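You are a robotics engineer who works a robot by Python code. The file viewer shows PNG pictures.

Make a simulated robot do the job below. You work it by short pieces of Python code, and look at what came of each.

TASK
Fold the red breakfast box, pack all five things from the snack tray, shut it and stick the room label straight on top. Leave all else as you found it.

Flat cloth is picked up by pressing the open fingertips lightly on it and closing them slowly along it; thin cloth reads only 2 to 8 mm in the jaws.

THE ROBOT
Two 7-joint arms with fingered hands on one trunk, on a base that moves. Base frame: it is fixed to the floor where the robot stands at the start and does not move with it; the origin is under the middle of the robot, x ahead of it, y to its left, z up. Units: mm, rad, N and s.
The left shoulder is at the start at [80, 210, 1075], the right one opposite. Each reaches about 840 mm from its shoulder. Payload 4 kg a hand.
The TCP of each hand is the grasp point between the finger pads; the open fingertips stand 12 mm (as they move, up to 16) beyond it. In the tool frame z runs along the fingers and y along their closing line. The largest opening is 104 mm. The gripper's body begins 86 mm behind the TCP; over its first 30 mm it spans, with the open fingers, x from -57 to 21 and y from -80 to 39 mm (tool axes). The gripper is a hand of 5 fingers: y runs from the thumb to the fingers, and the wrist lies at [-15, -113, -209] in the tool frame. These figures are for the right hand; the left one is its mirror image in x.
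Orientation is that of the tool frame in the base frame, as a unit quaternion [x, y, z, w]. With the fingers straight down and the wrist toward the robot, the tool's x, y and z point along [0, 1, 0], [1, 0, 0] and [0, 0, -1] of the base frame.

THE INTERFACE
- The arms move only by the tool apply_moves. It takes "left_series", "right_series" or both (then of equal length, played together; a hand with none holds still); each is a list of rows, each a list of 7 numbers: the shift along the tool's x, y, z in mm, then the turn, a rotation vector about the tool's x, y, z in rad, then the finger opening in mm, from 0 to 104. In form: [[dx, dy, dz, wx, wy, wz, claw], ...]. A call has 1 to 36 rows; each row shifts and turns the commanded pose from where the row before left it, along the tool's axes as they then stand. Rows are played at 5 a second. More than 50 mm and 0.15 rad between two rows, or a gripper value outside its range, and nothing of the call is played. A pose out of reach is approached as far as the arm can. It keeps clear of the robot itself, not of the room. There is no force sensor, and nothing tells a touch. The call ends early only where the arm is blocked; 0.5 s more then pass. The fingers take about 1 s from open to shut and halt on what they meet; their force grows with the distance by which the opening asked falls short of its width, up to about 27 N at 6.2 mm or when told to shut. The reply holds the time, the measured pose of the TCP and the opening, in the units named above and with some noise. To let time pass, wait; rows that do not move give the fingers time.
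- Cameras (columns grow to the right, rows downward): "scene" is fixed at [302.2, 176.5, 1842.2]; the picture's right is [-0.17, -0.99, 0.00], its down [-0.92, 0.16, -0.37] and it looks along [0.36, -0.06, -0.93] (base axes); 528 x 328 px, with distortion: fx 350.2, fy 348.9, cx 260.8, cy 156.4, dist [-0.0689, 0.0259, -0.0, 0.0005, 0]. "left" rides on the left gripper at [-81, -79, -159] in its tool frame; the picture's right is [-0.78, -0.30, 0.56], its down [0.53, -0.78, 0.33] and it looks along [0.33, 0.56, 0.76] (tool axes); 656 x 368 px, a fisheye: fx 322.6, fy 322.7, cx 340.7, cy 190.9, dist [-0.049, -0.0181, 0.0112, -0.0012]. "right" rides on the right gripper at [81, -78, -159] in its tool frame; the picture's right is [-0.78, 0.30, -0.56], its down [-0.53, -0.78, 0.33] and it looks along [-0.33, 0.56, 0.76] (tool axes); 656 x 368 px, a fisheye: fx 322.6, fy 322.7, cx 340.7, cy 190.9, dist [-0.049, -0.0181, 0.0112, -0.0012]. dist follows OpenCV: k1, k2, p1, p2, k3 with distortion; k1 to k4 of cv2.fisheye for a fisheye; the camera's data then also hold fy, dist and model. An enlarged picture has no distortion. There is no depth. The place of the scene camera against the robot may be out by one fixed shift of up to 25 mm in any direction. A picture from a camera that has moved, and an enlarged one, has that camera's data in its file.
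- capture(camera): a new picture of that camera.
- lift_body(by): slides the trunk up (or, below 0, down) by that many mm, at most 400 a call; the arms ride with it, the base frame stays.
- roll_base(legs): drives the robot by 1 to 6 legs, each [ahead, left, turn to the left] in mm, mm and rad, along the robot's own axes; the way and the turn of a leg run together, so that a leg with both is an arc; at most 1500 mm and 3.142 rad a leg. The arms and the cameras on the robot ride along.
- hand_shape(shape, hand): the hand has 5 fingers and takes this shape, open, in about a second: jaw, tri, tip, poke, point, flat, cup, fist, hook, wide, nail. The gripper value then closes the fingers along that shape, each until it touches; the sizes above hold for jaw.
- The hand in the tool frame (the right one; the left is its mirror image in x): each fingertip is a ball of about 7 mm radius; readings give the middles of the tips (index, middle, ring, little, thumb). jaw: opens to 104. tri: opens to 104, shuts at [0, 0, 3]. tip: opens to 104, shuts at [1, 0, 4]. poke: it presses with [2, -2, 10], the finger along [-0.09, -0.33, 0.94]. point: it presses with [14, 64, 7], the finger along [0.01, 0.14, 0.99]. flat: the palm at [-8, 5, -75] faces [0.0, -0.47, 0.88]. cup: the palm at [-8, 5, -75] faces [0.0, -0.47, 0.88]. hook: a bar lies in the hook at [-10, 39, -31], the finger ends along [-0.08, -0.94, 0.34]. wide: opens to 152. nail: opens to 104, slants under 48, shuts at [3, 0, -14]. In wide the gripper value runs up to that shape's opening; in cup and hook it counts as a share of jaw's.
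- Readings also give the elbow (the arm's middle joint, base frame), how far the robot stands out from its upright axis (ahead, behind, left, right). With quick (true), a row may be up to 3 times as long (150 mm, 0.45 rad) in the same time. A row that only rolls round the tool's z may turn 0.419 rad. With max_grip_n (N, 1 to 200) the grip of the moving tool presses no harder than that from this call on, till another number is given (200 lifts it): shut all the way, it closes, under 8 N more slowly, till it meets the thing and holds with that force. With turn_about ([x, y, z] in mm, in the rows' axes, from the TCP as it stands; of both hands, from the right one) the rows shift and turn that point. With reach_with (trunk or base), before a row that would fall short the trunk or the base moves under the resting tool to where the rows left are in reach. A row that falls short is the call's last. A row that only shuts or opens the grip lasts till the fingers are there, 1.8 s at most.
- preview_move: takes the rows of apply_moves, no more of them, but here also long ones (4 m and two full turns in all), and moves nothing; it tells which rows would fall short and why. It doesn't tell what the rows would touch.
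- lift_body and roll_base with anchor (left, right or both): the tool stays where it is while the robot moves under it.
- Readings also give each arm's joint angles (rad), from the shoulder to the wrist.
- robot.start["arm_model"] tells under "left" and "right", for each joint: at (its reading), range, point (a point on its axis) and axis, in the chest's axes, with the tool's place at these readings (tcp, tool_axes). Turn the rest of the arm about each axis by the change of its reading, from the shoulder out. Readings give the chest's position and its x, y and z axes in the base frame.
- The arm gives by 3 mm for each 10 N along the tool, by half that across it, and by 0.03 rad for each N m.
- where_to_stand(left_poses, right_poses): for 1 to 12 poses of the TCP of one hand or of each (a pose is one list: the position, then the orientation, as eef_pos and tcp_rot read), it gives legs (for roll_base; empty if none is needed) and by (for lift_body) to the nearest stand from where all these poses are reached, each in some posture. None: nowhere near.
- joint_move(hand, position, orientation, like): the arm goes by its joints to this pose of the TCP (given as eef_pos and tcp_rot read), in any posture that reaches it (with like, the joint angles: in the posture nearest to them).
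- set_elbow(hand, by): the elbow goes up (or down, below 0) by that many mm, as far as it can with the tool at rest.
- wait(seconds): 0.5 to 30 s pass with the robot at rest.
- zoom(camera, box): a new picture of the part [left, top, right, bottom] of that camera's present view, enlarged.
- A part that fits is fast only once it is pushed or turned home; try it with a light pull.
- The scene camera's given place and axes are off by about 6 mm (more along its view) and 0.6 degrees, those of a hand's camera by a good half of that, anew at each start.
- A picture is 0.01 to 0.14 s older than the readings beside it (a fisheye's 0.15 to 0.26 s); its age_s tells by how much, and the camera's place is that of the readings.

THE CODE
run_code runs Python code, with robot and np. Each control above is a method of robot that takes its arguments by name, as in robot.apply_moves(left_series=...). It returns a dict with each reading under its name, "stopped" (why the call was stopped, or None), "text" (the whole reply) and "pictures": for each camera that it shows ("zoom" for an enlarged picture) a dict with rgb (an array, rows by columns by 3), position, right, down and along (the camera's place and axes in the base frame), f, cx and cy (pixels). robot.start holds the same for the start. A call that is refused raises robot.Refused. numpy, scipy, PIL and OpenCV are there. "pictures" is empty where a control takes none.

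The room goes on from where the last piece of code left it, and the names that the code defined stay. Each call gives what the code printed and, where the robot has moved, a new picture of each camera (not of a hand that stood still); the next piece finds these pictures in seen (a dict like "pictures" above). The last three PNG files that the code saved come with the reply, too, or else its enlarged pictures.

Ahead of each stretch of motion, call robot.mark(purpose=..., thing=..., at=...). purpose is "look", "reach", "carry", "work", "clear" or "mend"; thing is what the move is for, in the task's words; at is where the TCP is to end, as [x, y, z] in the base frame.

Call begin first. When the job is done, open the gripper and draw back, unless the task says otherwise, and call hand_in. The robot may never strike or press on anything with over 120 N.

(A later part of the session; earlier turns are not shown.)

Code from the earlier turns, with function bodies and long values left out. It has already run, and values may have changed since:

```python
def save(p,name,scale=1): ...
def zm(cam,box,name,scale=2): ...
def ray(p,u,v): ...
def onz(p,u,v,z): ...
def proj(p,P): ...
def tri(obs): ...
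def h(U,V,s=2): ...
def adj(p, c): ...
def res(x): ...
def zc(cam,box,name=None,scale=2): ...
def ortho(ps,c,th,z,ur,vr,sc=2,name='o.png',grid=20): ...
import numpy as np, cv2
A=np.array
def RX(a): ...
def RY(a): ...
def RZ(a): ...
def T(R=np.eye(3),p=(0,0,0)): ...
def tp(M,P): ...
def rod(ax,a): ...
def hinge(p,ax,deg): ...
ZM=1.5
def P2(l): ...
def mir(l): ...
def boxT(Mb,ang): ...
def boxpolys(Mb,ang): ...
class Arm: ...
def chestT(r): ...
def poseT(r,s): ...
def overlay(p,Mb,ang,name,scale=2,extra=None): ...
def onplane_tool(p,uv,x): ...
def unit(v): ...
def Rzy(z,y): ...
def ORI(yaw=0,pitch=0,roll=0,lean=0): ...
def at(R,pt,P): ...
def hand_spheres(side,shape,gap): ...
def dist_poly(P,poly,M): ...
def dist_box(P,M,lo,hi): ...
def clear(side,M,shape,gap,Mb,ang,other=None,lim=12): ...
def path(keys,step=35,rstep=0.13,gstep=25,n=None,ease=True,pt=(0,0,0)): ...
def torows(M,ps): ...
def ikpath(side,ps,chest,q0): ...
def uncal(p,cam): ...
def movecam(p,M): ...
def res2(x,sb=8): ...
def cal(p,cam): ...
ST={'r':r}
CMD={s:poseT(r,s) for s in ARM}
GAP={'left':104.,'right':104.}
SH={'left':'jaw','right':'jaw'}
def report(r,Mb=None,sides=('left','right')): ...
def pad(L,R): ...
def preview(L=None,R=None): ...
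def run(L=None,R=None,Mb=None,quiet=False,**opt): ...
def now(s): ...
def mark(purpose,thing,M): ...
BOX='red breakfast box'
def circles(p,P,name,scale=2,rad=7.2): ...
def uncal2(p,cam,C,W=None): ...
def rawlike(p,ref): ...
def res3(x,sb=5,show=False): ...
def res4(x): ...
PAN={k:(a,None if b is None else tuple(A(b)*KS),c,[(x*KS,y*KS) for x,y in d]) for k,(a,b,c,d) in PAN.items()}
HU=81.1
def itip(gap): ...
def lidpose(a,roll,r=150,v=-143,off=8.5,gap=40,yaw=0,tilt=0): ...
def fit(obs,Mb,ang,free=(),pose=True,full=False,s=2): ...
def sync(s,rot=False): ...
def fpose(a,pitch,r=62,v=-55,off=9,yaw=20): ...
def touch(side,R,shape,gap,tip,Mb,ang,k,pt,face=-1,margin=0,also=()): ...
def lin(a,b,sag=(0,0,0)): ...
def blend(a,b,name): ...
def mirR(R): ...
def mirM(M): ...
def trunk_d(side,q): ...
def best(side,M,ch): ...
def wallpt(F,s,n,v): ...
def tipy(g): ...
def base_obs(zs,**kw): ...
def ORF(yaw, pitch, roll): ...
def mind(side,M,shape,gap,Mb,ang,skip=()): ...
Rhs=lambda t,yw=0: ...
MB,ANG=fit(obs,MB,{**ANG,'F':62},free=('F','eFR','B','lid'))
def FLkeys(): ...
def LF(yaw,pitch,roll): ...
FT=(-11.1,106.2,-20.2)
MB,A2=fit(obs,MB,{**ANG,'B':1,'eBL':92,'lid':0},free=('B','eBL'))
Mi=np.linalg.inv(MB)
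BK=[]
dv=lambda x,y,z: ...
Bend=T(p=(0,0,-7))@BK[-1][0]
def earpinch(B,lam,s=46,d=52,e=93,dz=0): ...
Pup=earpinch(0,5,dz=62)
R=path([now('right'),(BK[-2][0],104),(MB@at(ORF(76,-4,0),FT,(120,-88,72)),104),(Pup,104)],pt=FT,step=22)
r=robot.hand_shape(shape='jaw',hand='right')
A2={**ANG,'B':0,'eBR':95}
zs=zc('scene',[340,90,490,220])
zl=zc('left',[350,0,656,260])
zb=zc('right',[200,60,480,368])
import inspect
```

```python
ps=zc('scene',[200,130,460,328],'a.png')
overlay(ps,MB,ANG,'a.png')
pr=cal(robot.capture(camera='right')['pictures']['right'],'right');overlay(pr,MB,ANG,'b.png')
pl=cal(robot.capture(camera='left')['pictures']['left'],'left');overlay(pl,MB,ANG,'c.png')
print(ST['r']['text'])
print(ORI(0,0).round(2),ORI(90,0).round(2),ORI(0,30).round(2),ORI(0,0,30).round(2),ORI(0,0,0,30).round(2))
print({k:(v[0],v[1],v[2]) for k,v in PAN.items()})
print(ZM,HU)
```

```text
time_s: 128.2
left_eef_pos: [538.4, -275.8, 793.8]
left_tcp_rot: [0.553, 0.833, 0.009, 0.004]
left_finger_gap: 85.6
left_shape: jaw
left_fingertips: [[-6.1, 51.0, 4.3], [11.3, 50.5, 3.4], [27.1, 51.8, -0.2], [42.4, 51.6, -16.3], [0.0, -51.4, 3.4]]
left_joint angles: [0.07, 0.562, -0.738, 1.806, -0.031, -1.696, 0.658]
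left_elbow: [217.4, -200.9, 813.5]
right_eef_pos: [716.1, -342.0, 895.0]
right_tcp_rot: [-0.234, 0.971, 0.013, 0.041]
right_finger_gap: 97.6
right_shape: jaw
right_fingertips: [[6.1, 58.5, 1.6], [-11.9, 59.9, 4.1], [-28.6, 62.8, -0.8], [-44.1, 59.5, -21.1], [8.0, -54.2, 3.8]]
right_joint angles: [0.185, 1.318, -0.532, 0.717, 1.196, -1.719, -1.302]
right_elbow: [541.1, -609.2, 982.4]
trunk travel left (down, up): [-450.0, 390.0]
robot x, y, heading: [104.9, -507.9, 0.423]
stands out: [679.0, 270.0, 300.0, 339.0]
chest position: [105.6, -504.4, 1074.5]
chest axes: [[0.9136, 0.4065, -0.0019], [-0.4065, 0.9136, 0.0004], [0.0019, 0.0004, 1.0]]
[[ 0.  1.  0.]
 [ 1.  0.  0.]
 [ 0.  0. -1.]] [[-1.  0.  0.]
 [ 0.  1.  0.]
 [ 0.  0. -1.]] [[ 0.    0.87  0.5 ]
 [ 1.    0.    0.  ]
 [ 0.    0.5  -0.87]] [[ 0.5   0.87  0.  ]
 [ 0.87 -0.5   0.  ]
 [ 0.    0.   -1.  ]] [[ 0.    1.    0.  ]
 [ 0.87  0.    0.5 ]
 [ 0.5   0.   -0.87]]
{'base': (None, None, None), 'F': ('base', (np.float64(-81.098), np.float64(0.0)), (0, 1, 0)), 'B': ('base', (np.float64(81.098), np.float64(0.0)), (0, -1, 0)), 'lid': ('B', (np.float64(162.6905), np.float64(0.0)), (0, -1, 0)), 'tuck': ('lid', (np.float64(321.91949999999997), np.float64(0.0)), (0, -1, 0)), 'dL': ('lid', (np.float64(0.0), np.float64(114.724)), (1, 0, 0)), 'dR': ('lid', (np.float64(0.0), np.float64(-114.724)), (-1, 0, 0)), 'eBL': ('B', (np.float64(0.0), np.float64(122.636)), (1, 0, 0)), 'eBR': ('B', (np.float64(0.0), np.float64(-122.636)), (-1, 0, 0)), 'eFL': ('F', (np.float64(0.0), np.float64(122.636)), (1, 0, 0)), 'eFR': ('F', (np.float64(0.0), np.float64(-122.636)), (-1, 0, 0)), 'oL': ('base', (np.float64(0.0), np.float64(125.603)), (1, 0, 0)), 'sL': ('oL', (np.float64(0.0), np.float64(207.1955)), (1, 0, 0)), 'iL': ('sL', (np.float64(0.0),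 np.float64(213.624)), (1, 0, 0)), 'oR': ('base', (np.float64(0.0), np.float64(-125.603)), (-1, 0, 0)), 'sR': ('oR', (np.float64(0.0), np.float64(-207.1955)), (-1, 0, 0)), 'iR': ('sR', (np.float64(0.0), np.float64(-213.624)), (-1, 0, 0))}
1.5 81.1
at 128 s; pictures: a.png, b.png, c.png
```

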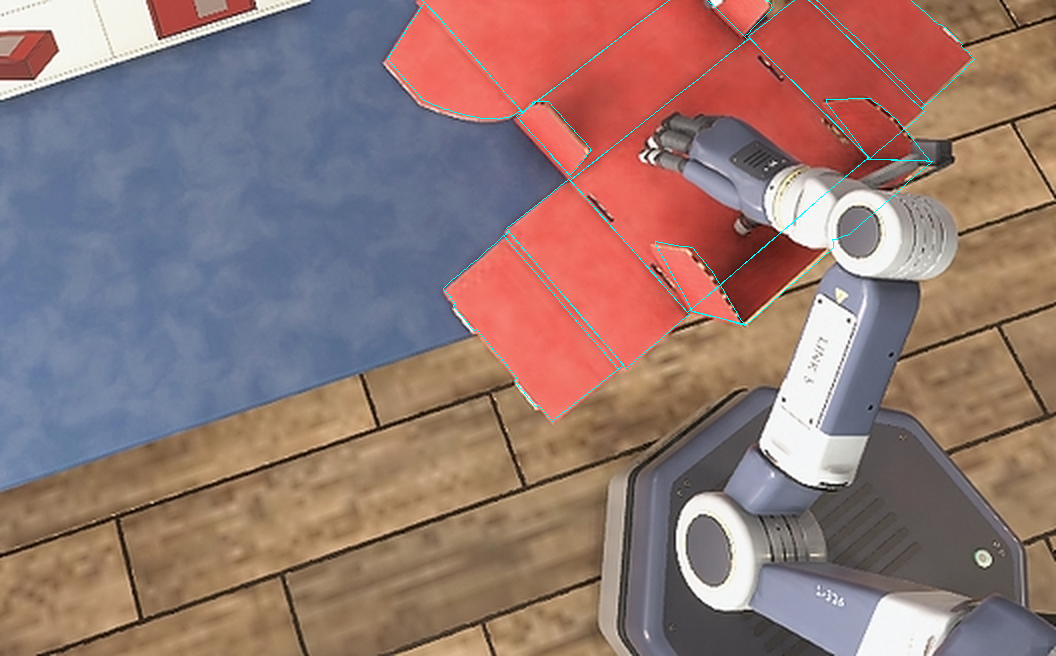

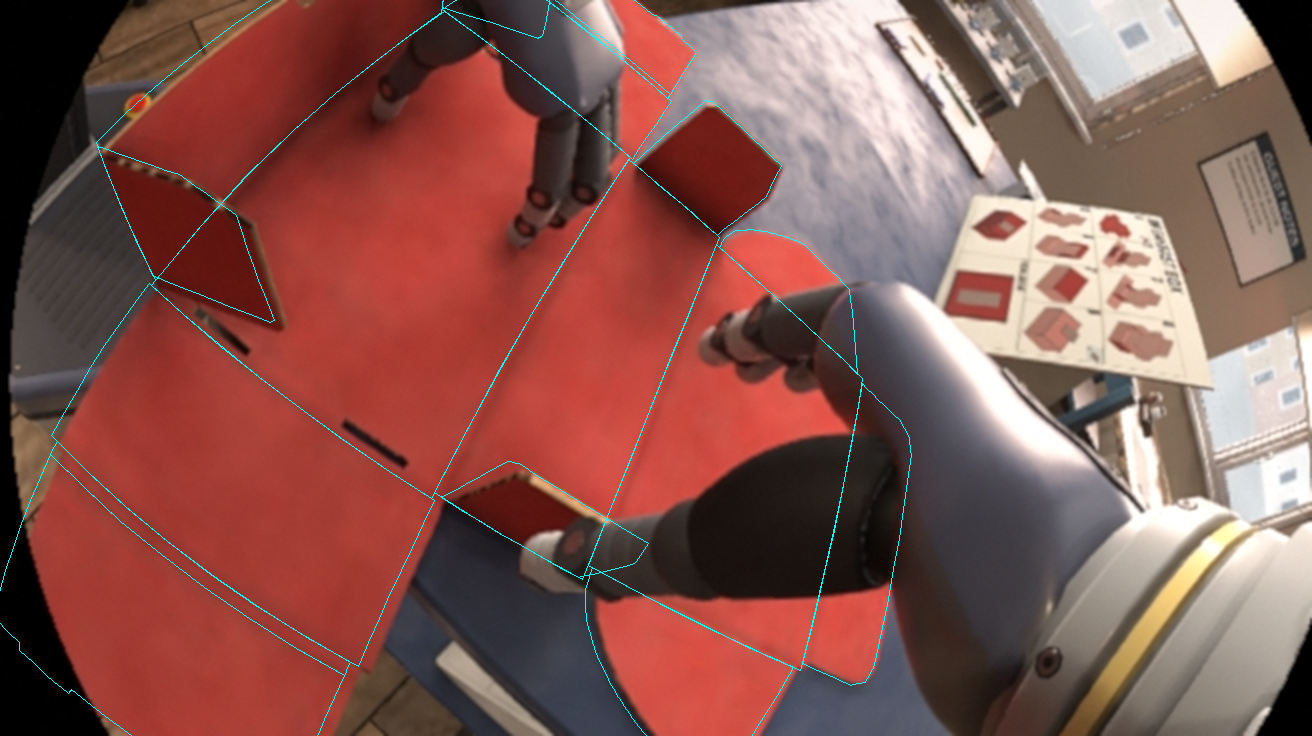

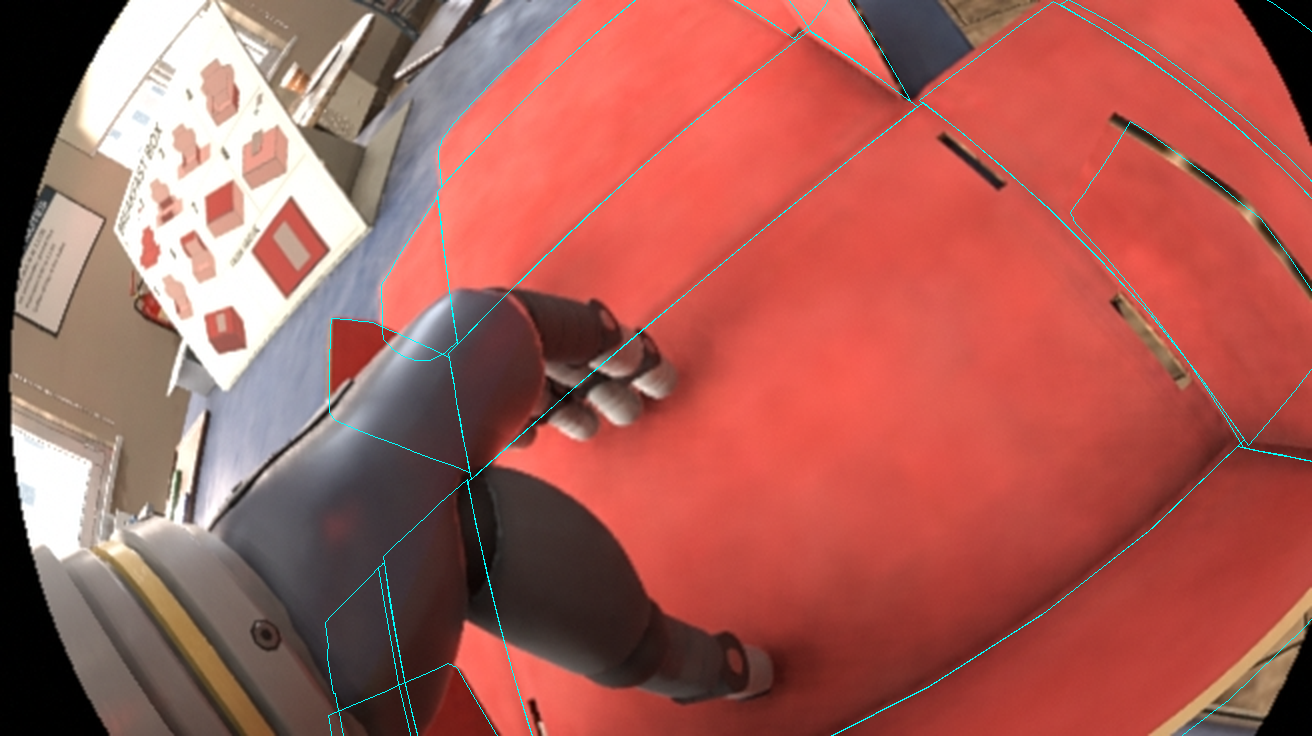

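```python
oth=('left',CMD['left'],'jaw',88)
ch=chestT(ST['r'])
for B,lam in [(0,5),(20,9),(40,13),(60,17),(75,20),(86,22)]:
    M=earpinch(B,lam)
    print(B,(Mi@M)[:3,3].round(0),clear('right',M,'jaw',3,MB,{**ANG,'B':B},other=oth,lim=15),best('right',M,ch))
print(clear('left',CMD['left'],'jaw',88,MB,{**ANG,'B':86},lim=20))
print(clear('right',earpinch(0,5),'jaw',30,MB,ANG,other=oth,lim=20))
print(np.abs(Mi-np.linalg.inv(MB)).max())
print(PAN['eBR'][3],PAN['dL'][3],PAN['iL'][3],PAN['oL'][3],PAN['tuck'][3],PAN['lid'][3],PAN['F'][3],sep='\n')
```

```text
0 [ 127. -120.   53.] [('eBR', 'ttip', -0.3)] 0.59
20 [ 107. -120.   66.] [('eBR', 'ttip', -0.3)] 0.65
40 [  83. -120.   71.] [('eBR', 'ttip', -0.3)] 0.72
60 [  59. -120.   67.] [('eBR', 'ttip', -0.3)] 0.78
75 [  43. -120.   59.] [('eBR', 'ttip', -0.3)] 0.84
86 [  32. -120.   51.] [('B', 'ltip', 10.9), ('lid', 'ltip', 11.8), ('dR', 'ltip', 13.6), ('eBR', 'ttip', -0.3)] 0.88
[('base', 'ttip', -3.8), ('B', 'm1', 15.3), ('table', 'ttip', -0.8)]
[('eBR', 'ttip', 12.9)]
0.0
[(85.054, -122.636), (85.054, -196.811), (88.021, -199.778), (144.394, -199.778), (156.262, -175.053), (160.218, -122.636)]
[(165.163, 114.724), (166.152, 126.592), (172.08599999999998, 139.449), (182.965, 152.306), (196.811, 164.174), (212.635, 175.053), (232.415, 185.932), (289.777, 185.932), (315.491, 114.724)]
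[(-79.12, 213.624), (-76.153, 292.74399999999997), (-58.351, 292.74399999999997), (-57.362, 295.711), (-28.681, 295.711), (-27.692, 292.74399999999997), (27.692, 292.74399999999997), (28.681, 295.711), (57.362, 295.711), (58.351, 292.74399999999997), (76.153, 292.74399999999997), (79.12, 213.624)]
[(-83.076, 125.603), (-83.076, 207.1955), (83.076, 207.1955), (83.076, 125.603)]
[(321.91949999999997, -109.779), (375.82, -109.779), (390.655, -103.845), (397.0835, -89.01), (397.0835, 89.01), (390.655, 103.845), (375.82, 109.779), (321.91949999999997, 109.779)]
[(162.6905, -114.724), (321.91949999999997, -114.724), (321.91949999999997, 114.724), (162.6905, 114.724)]
[(-81.098, -122.636), (-162.196, -122.636), (-162.196, -9.89), (-151.317, 0.0), (-162.196, 9.89), (-162.196, 122.636), (-81.098, 122.636)]
at 128 s; pictures: none, as the robot has not moved
```

```python
M=earpinch(0,5);mark('reach',BOX+' (back ear)',M)
R=path([now('right'),(earpinch(0,5,dz=25),40),(M,16)],step=22)
r=run(R=R+[(M,0)]*5,max_grip_n=8)
print(r['right_fingertips'],r['right_finger_gap'])
```

```text
right tcp [ 716.4 -343.9  834.6] err [-0.3 -0.8  1.1] [ 0.005  0.004 -0.001] gap 0.2 q [ 0.2   1.21 -0.58  0.72  1.19 -1.63 -1.37]
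    tips tool [[5.7, 3.0, 4.1], [-10.6, 5.0, 3.7], [-28.4, 4.5, 0.7], [-42.5, 1.2, -11.9], [-0.9, -10.1, 2.9]] 
    tips [[710.3, -343.6, 830.0], [723.8, -334.5, 831.9], [739.6, -326.9, 836.4], [752.6, -324.0, 850.1], [722.0, -352.3, 831.7]]
t 131.6 stopped None chest [106.3, -504.4, 1076.7]
[[5.7, 3.0, 4.1], [-10.6, 5.0, 3.7], [-28.4, 4.5, 0.7], [-42.5, 1.2, -11.9], [-0.9, -10.1, 2.9]] 0.2
at 132 s; pictures: scene, right
```

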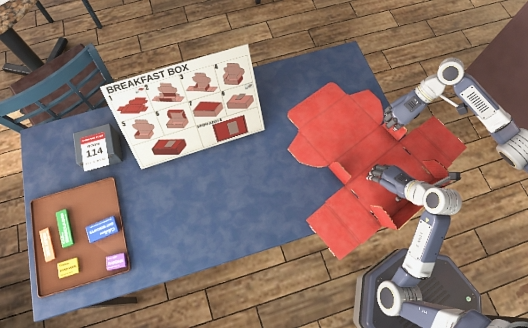

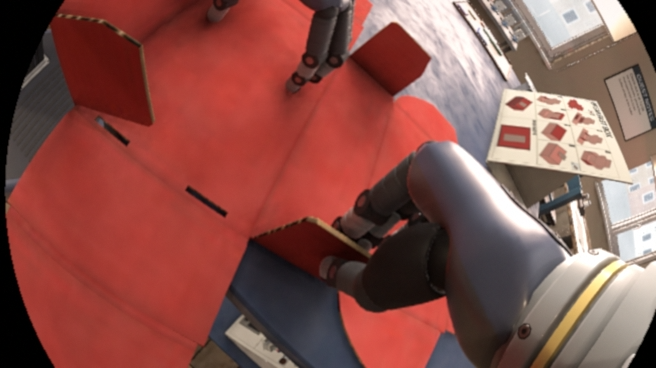

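```python
z=zc('right',[230,170,430,320],'a.png');overlay(z,MB,ANG,'b.png',extra=None)
```

```text
at 132 s; pictures: a.png, b.png
```

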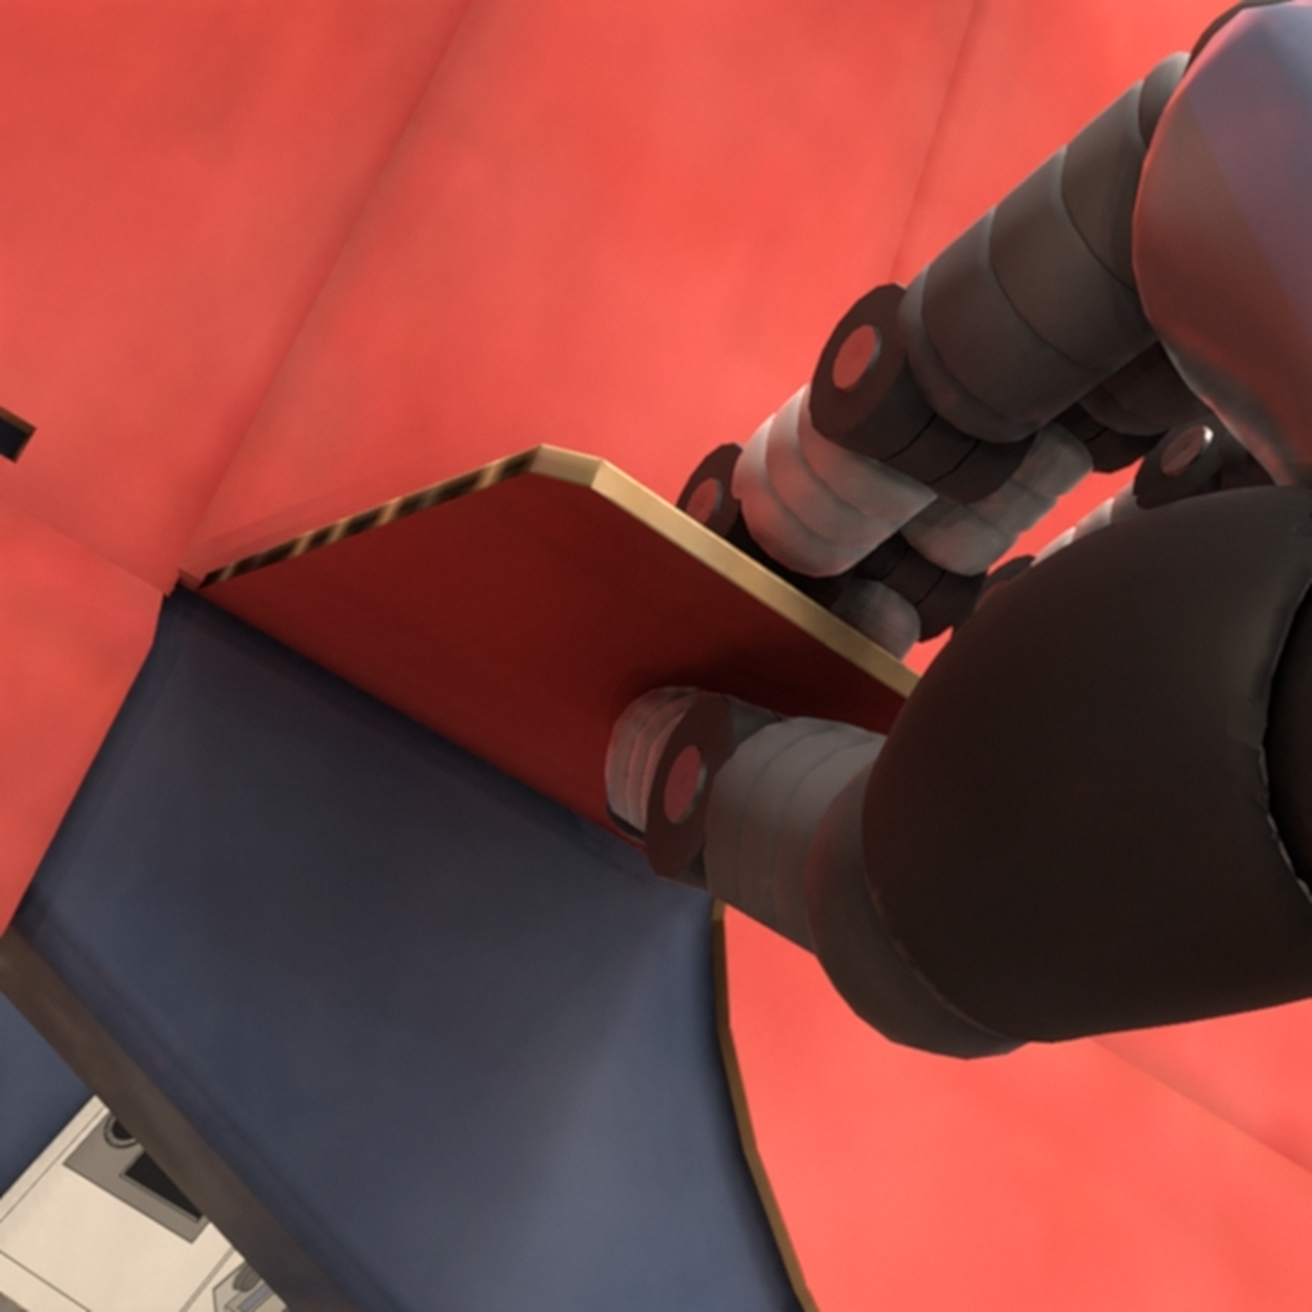

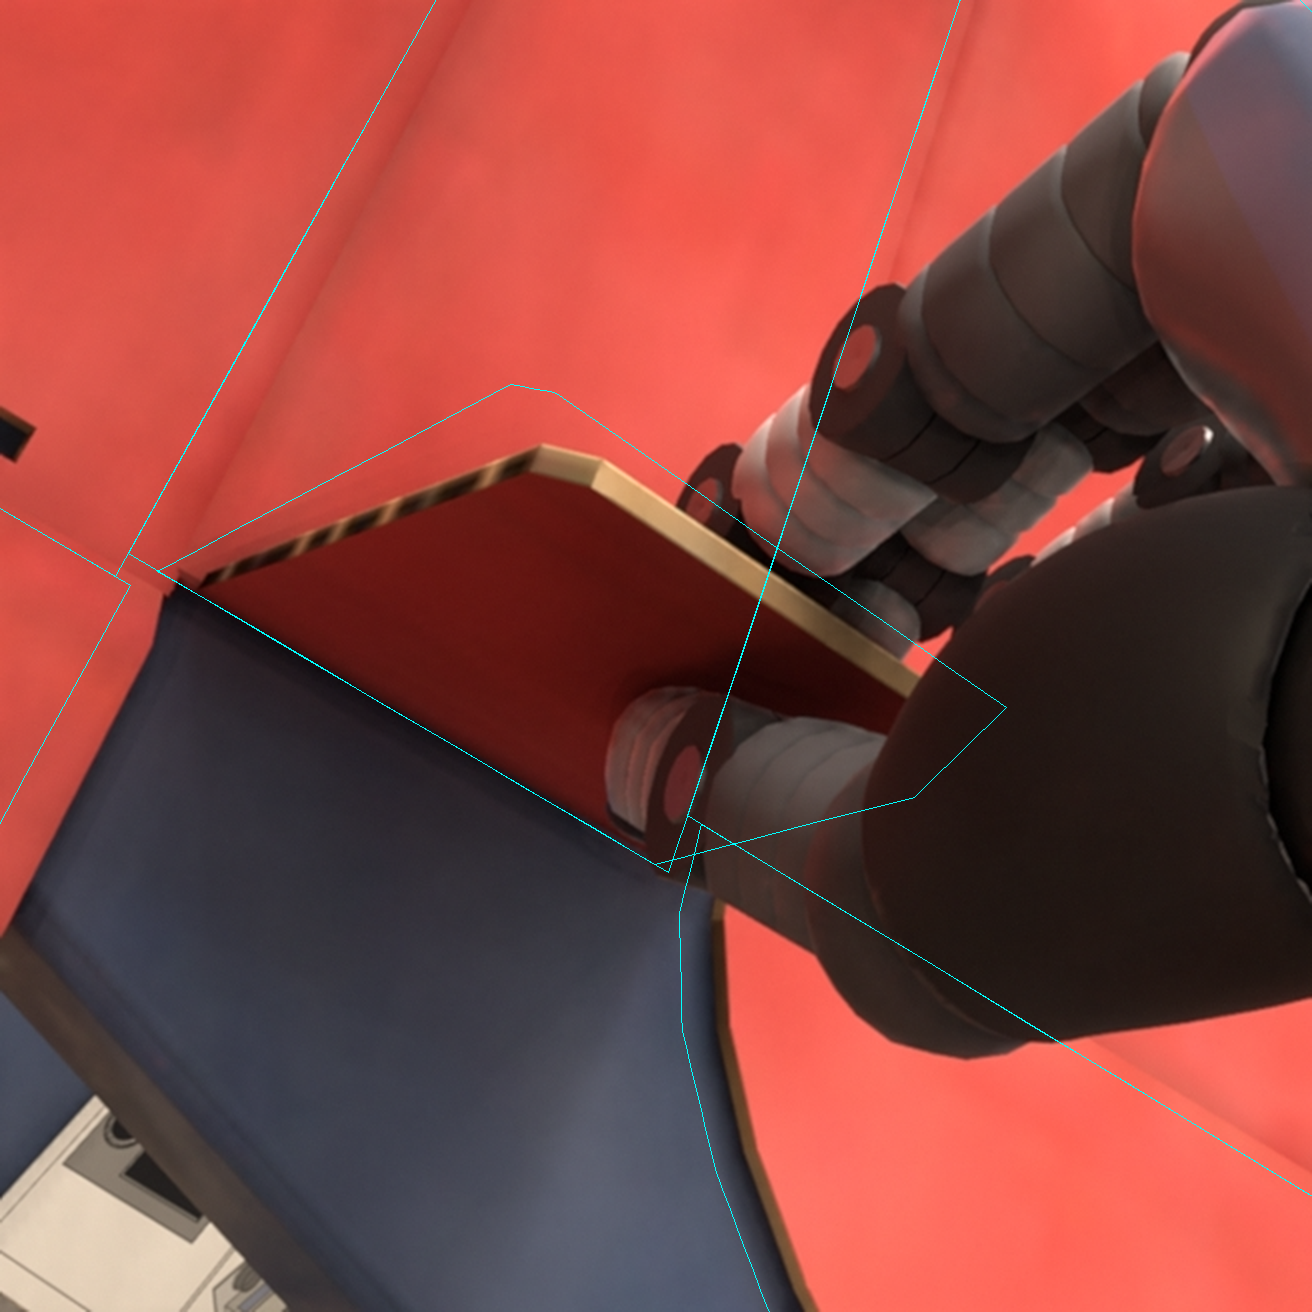

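```python
z1=zc('right',[60,40,280,260],'a.png');overlay(z1,MB,ANG,'a.png')
z2=zc('left',[420,10,640,230],'b.png');overlay(z2,MB,ANG,'b.png')
z3=zc('scene',[280,70,480,270],'c.png');overlay(z3,MB,ANG,'c.png')
```

```text
at 132 s; pictures: a.png, b.png, c.png
```

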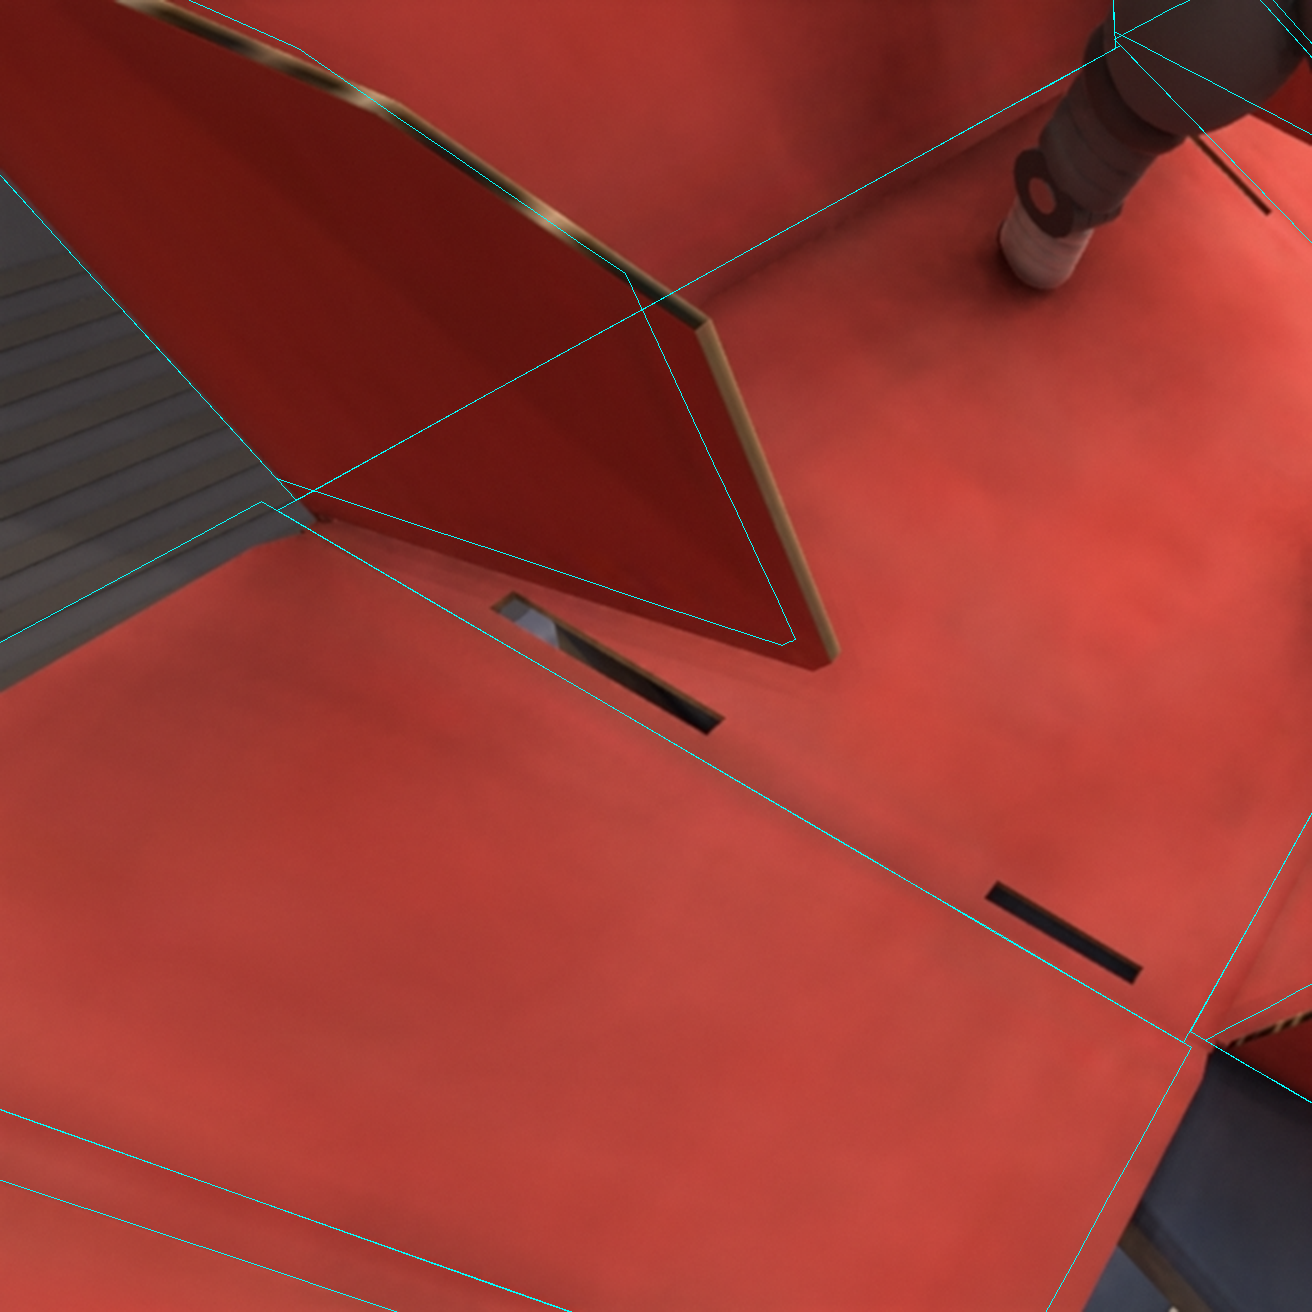

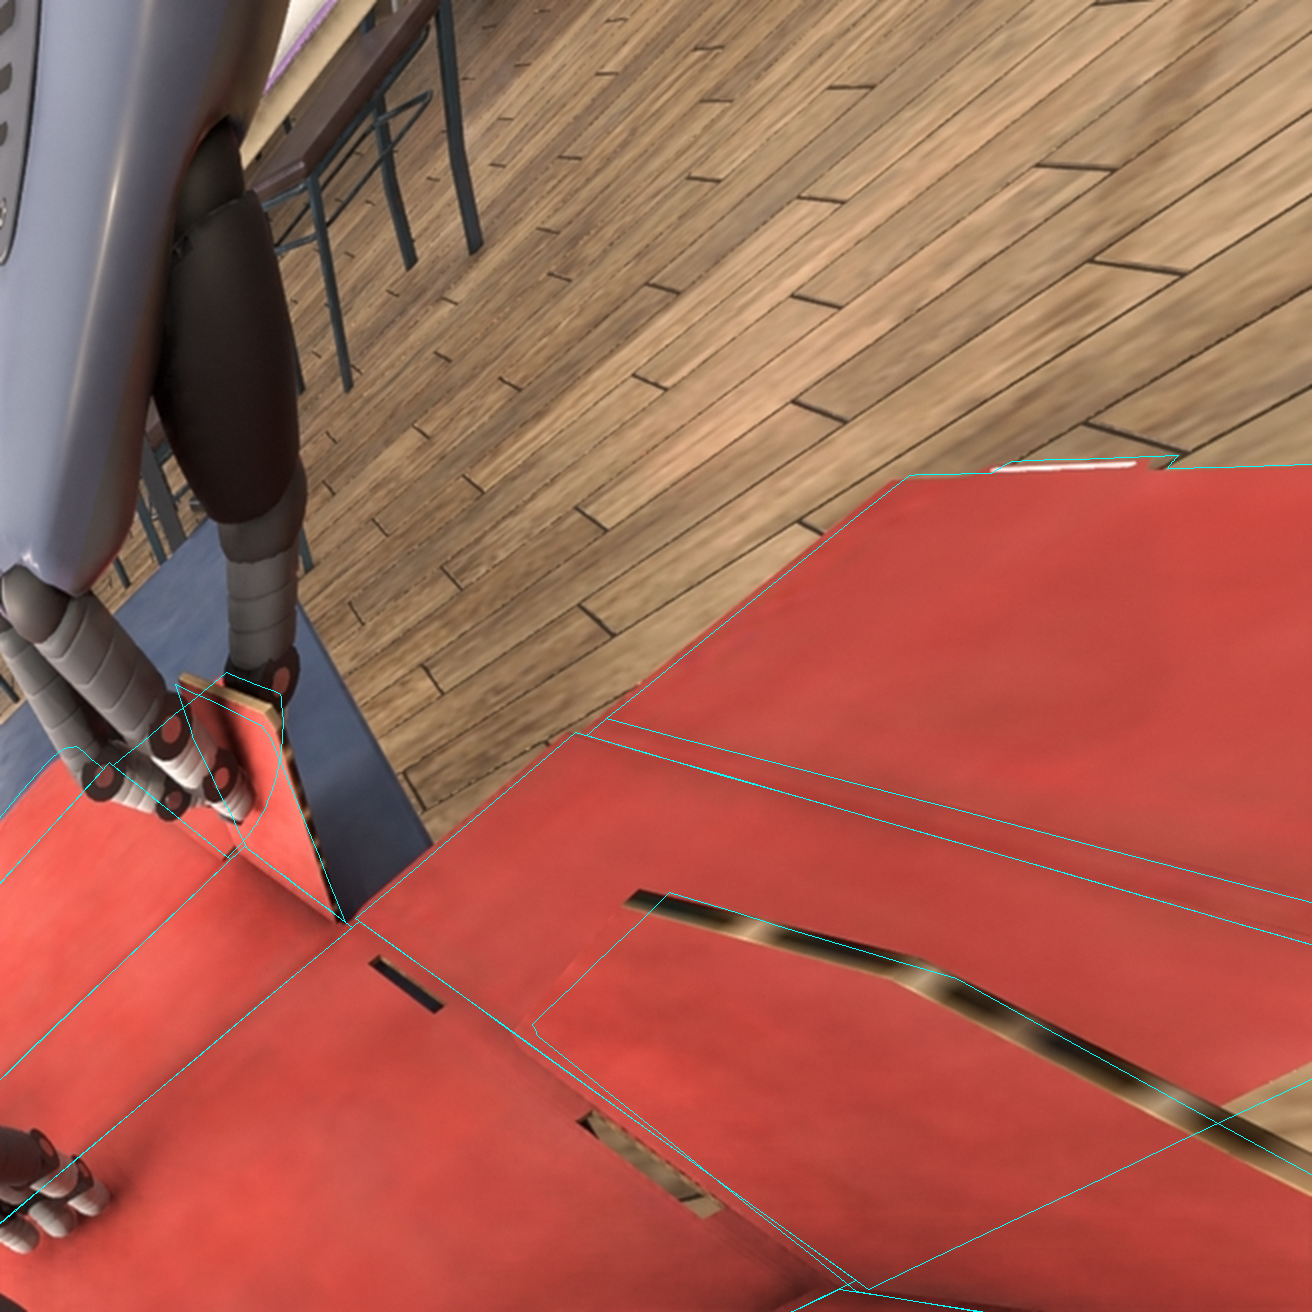

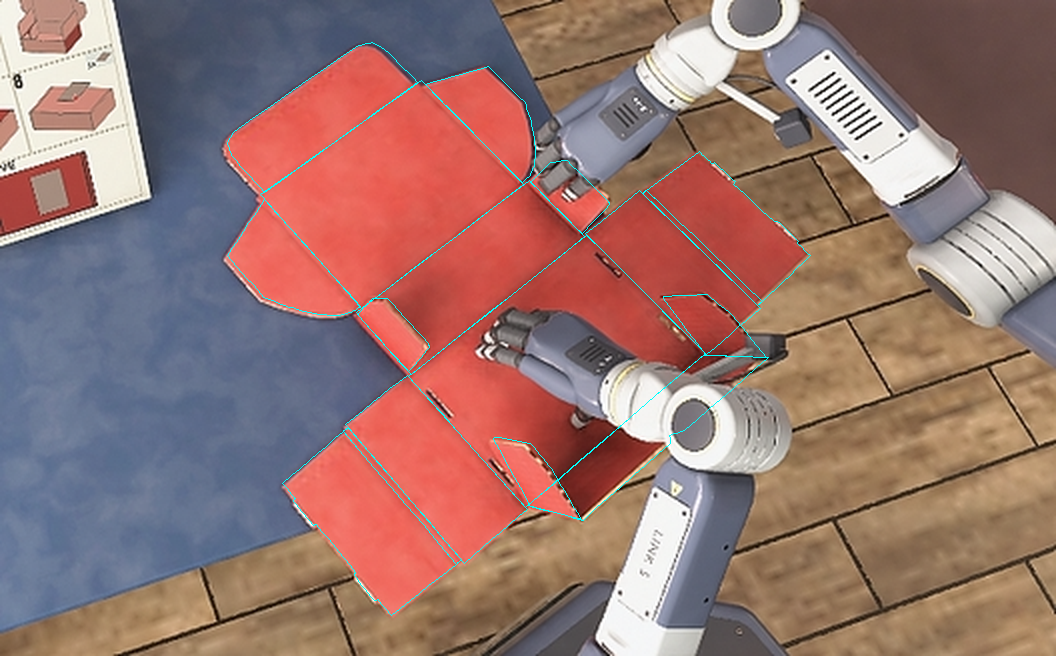

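```python
o1=base_obs(z1,sRn=(608,663),sRf=(1064,932))
o2=base_obs(z2,sRf=(406,984),sRn=(651,1164),iRf=(906,477))
o3=base_obs(z3,iLf=(282,485),iLn=(391,615),iRf=(699,152),iRn=(808,252),sLf=(439,403),sRf=(609,264),dL1=(224,257),dR1=(489,66))
for o in (o1,o2,o3,o1+o2+o3): Mx,_=fit(o,MB,ANG)
```

```text
fit [2.8 0.1 0.7] {}  res [-0.0, -0.0, 0.1, 0.0]
fit [-1.1  0.9  0.3] {}  res [1.2, 0.6, -0.7, 1.1, -0.4, -2.4]
fit [0.7 1.1 0.2] {}  res [0.3, -0.6, 0.1, 1.1, -1.2, -1.3, 1.8, 2.9, 0.1, -0.4, -0.6, 0.7, 2.0, -1.1, -2.8, 0.1]
fit [0.7 0.9 0.1] {}  res [-3.7, -4.1, -3.1, -2.2, 0.2, -0.5, -2.6, -0.2, -2.3, -2.8, 0.3, -1.1, -0.1, 0.7, -0.6, -1.2, 2.3, 3.2, 0.3, -0.7, -0.3, 0.7, 2.3, -1.6, -2.1, -0.1]
at 132 s; pictures: none, as the robot has not moved
```

```python
MB=MB@T(RZ(.15),(1,.6,0));Mi=np.linalg.inv(MB)
off=dv(2.8,0,0)
print((Mi@np.linalg.inv(off)@CMD['right'])[:3,3])
ep=lambda B,lam,e: off@earpinch(B,lam,s=42.3,d=52,e=e)
print((Mi@ep(0,5,92.5))[:3,3],(Mi@CMD['right'])[:3,3])
Bs=[4,10,17,25,33,41,49,57,64,71,77,82,85]
R=[(ep(B,5+17*B/86,92.5+6*B/86),0) for B in Bs]
mark('work',BOX+' (back wall)',R[-1][0])
r=run(R=R[:7]);print(r['right_fingertips'])
```

```text
[ 122.98407069 -120.84089644   53.4926481 ]
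[ 126.2        -120.36500022   53.51444661] [ 125.78407069 -120.84089644   53.4926481 ]
right tcp [ 667.4 -362.7  847.4] err [-0.4  1.7 -0. ] [ 0.004 -0.003  0.001] gap 0.2 q [ 0.35  0.97 -0.6   1.28  1.12 -1.64 -1.24]
    tips tool [[5.5, 4.2, 3.8], [-11.3, 3.6, 3.1], [-27.0, 3.2, -0.3], [-42.5, 1.2, -11.9], [-0.8, -10.0, 3.6]] 
    tips [[661.6, -361.0, 842.3], [676.1, -354.1, 847.3], [689.0, -347.9, 854.7], [700.6, -344.2, 869.9], [673.5, -370.8, 844.1]]
t 133.5 stopped None chest [105.9, -505.6, 1077.2]
[[5.5, 4.2, 3.8], [-11.3, 3.6, 3.1], [-27.0, 3.2, -0.3], [-42.5, 1.2, -11.9], [-0.8, -10.0, 3.6]]
at 133 s; pictures: scene, right
```

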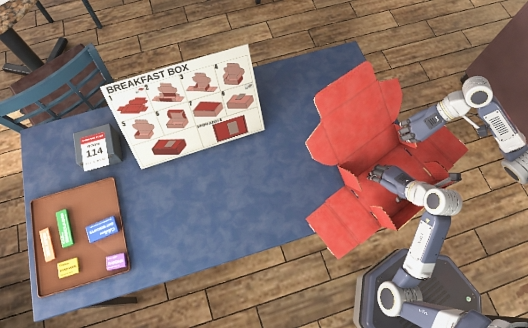

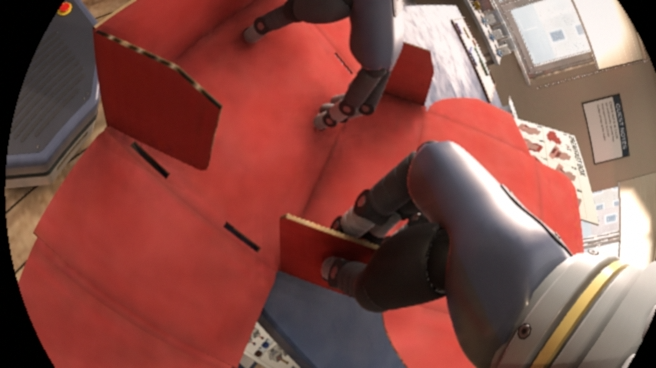

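```python
a={**ANG,'B':49,'eBR':96}
z1=zc('right',[130,90,410,350],'a.png');overlay(z1,off@MB,a,'a.png')
z2=zc('left',[330,0,640,260],'b.png');overlay(z2,MB,a,'b.png')
z3=zc('scene',[280,50,490,270],'c.png');overlay(z3,MB,a,'c.png')
```

```text
at 133 s; pictures: a.png, b.png, c.png
```

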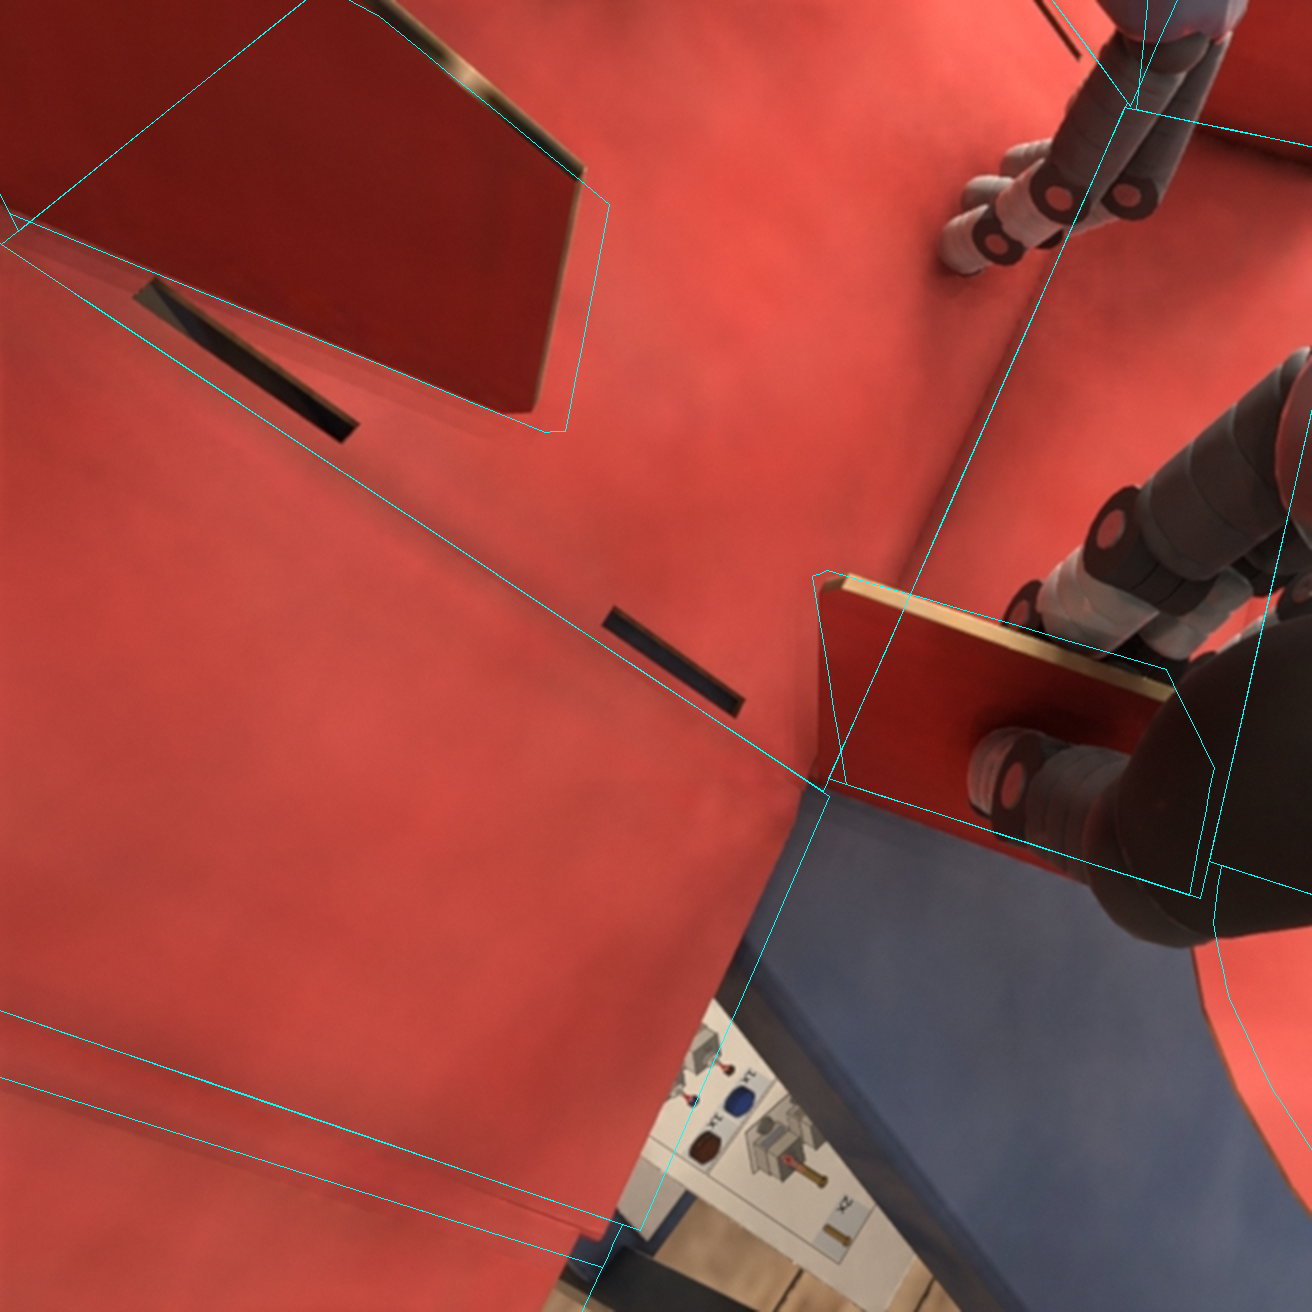

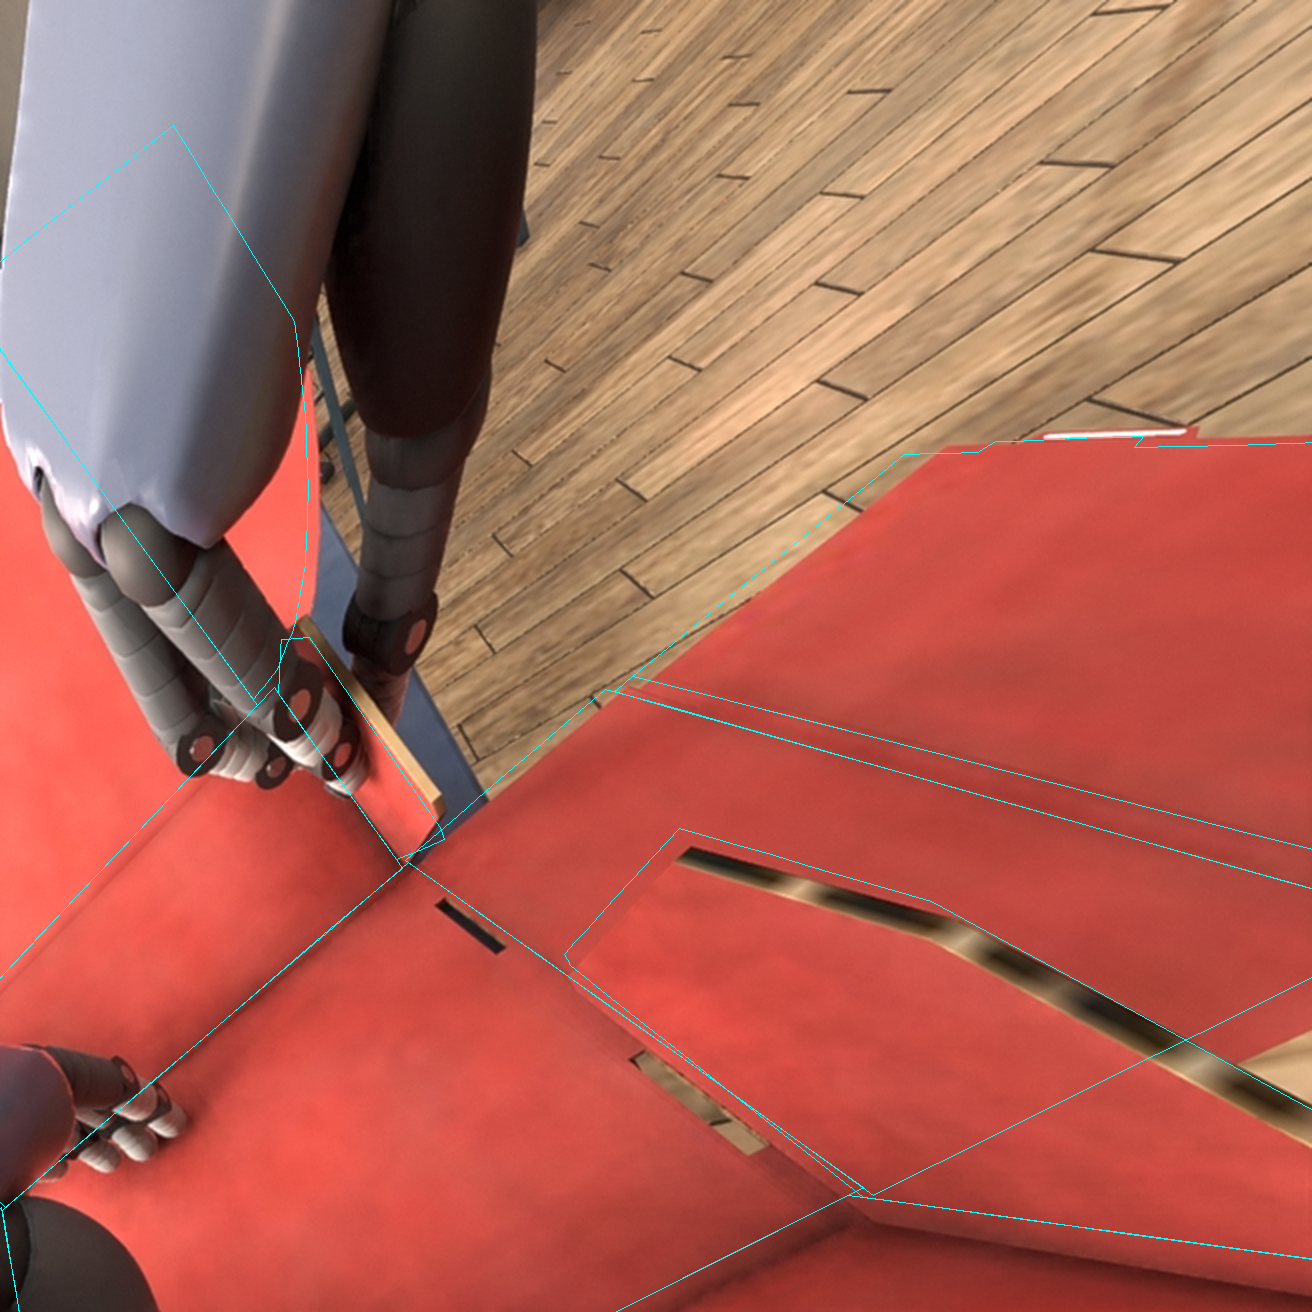

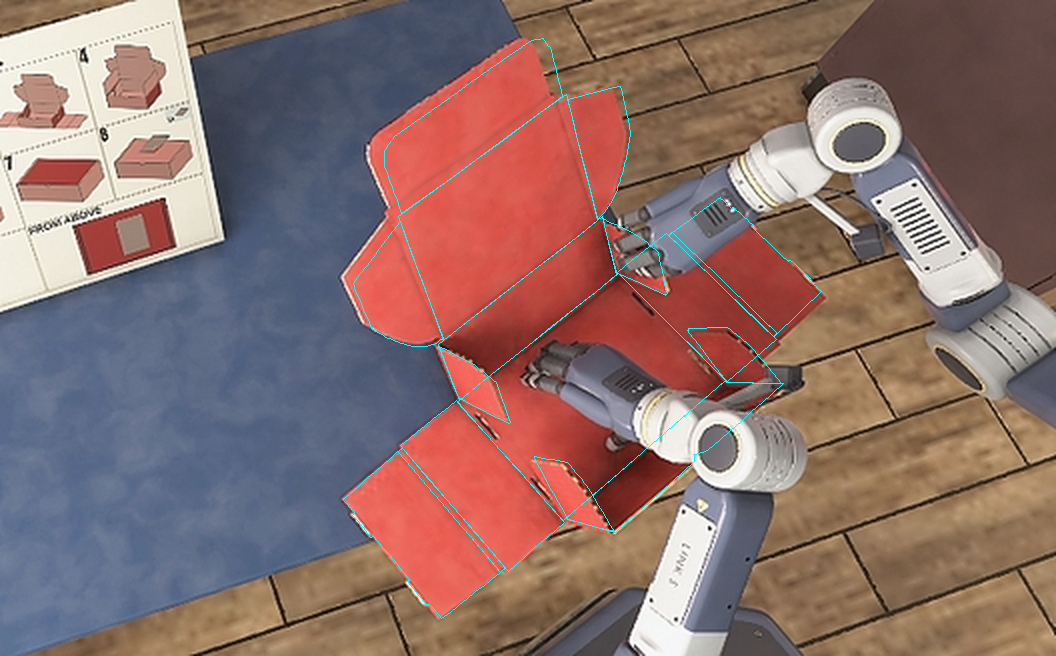

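```python
o1=base_obs(z1,sRn=(246,361),sRf=(673,662))
Mr,_=fit(o1,off@MB,a)
o3=base_obs(z3,iLf=(341,499),iLn=(441,618),iRn=(826,294),sLf=(486,426),sRf=(643,303),dL1=(340,279),BL=(437,345))
Ms,a2=fit(o3,MB,a,free=('B',))
o1b=base_obs(z1,eBR0=(832,582))
_,a3=fit(o1+o1b,Mr,a,free=('B','eBR'))
for aa in(a2,a3):
    Te=boxT(Mr,aa)['eBR'];print(tp(np.linalg.inv(Te),poseT(r,'right')[:3,3])-[HU,-122.7,0])
```

```text
fit [-5.3 -1.3 -0.8] {}  res [-0.0, -0.0, 0.0, 0.0]
fit [-2.7  0.5 -0.6] {'B': np.float64(42.4)}  res [2.9, -0.1, 0.1, 1.4, -1.3, 1.8, 0.9, 0.4, -1.3, -0.3, 2.0, -1.2, -2.1, -2.3]
fit [-0. -0.  0.] {'B': np.float64(42.4), 'eBR': np.float64(94.9)}  res [-0.0, -0.0, 0.0, 0.0, -0.0, -0.0]
[ 41.53178693 -51.96159234   5.57694573]
[ 41.51224667 -51.89239008   6.54381357]
at 133 s; pictures: none, as the robot has not moved
```

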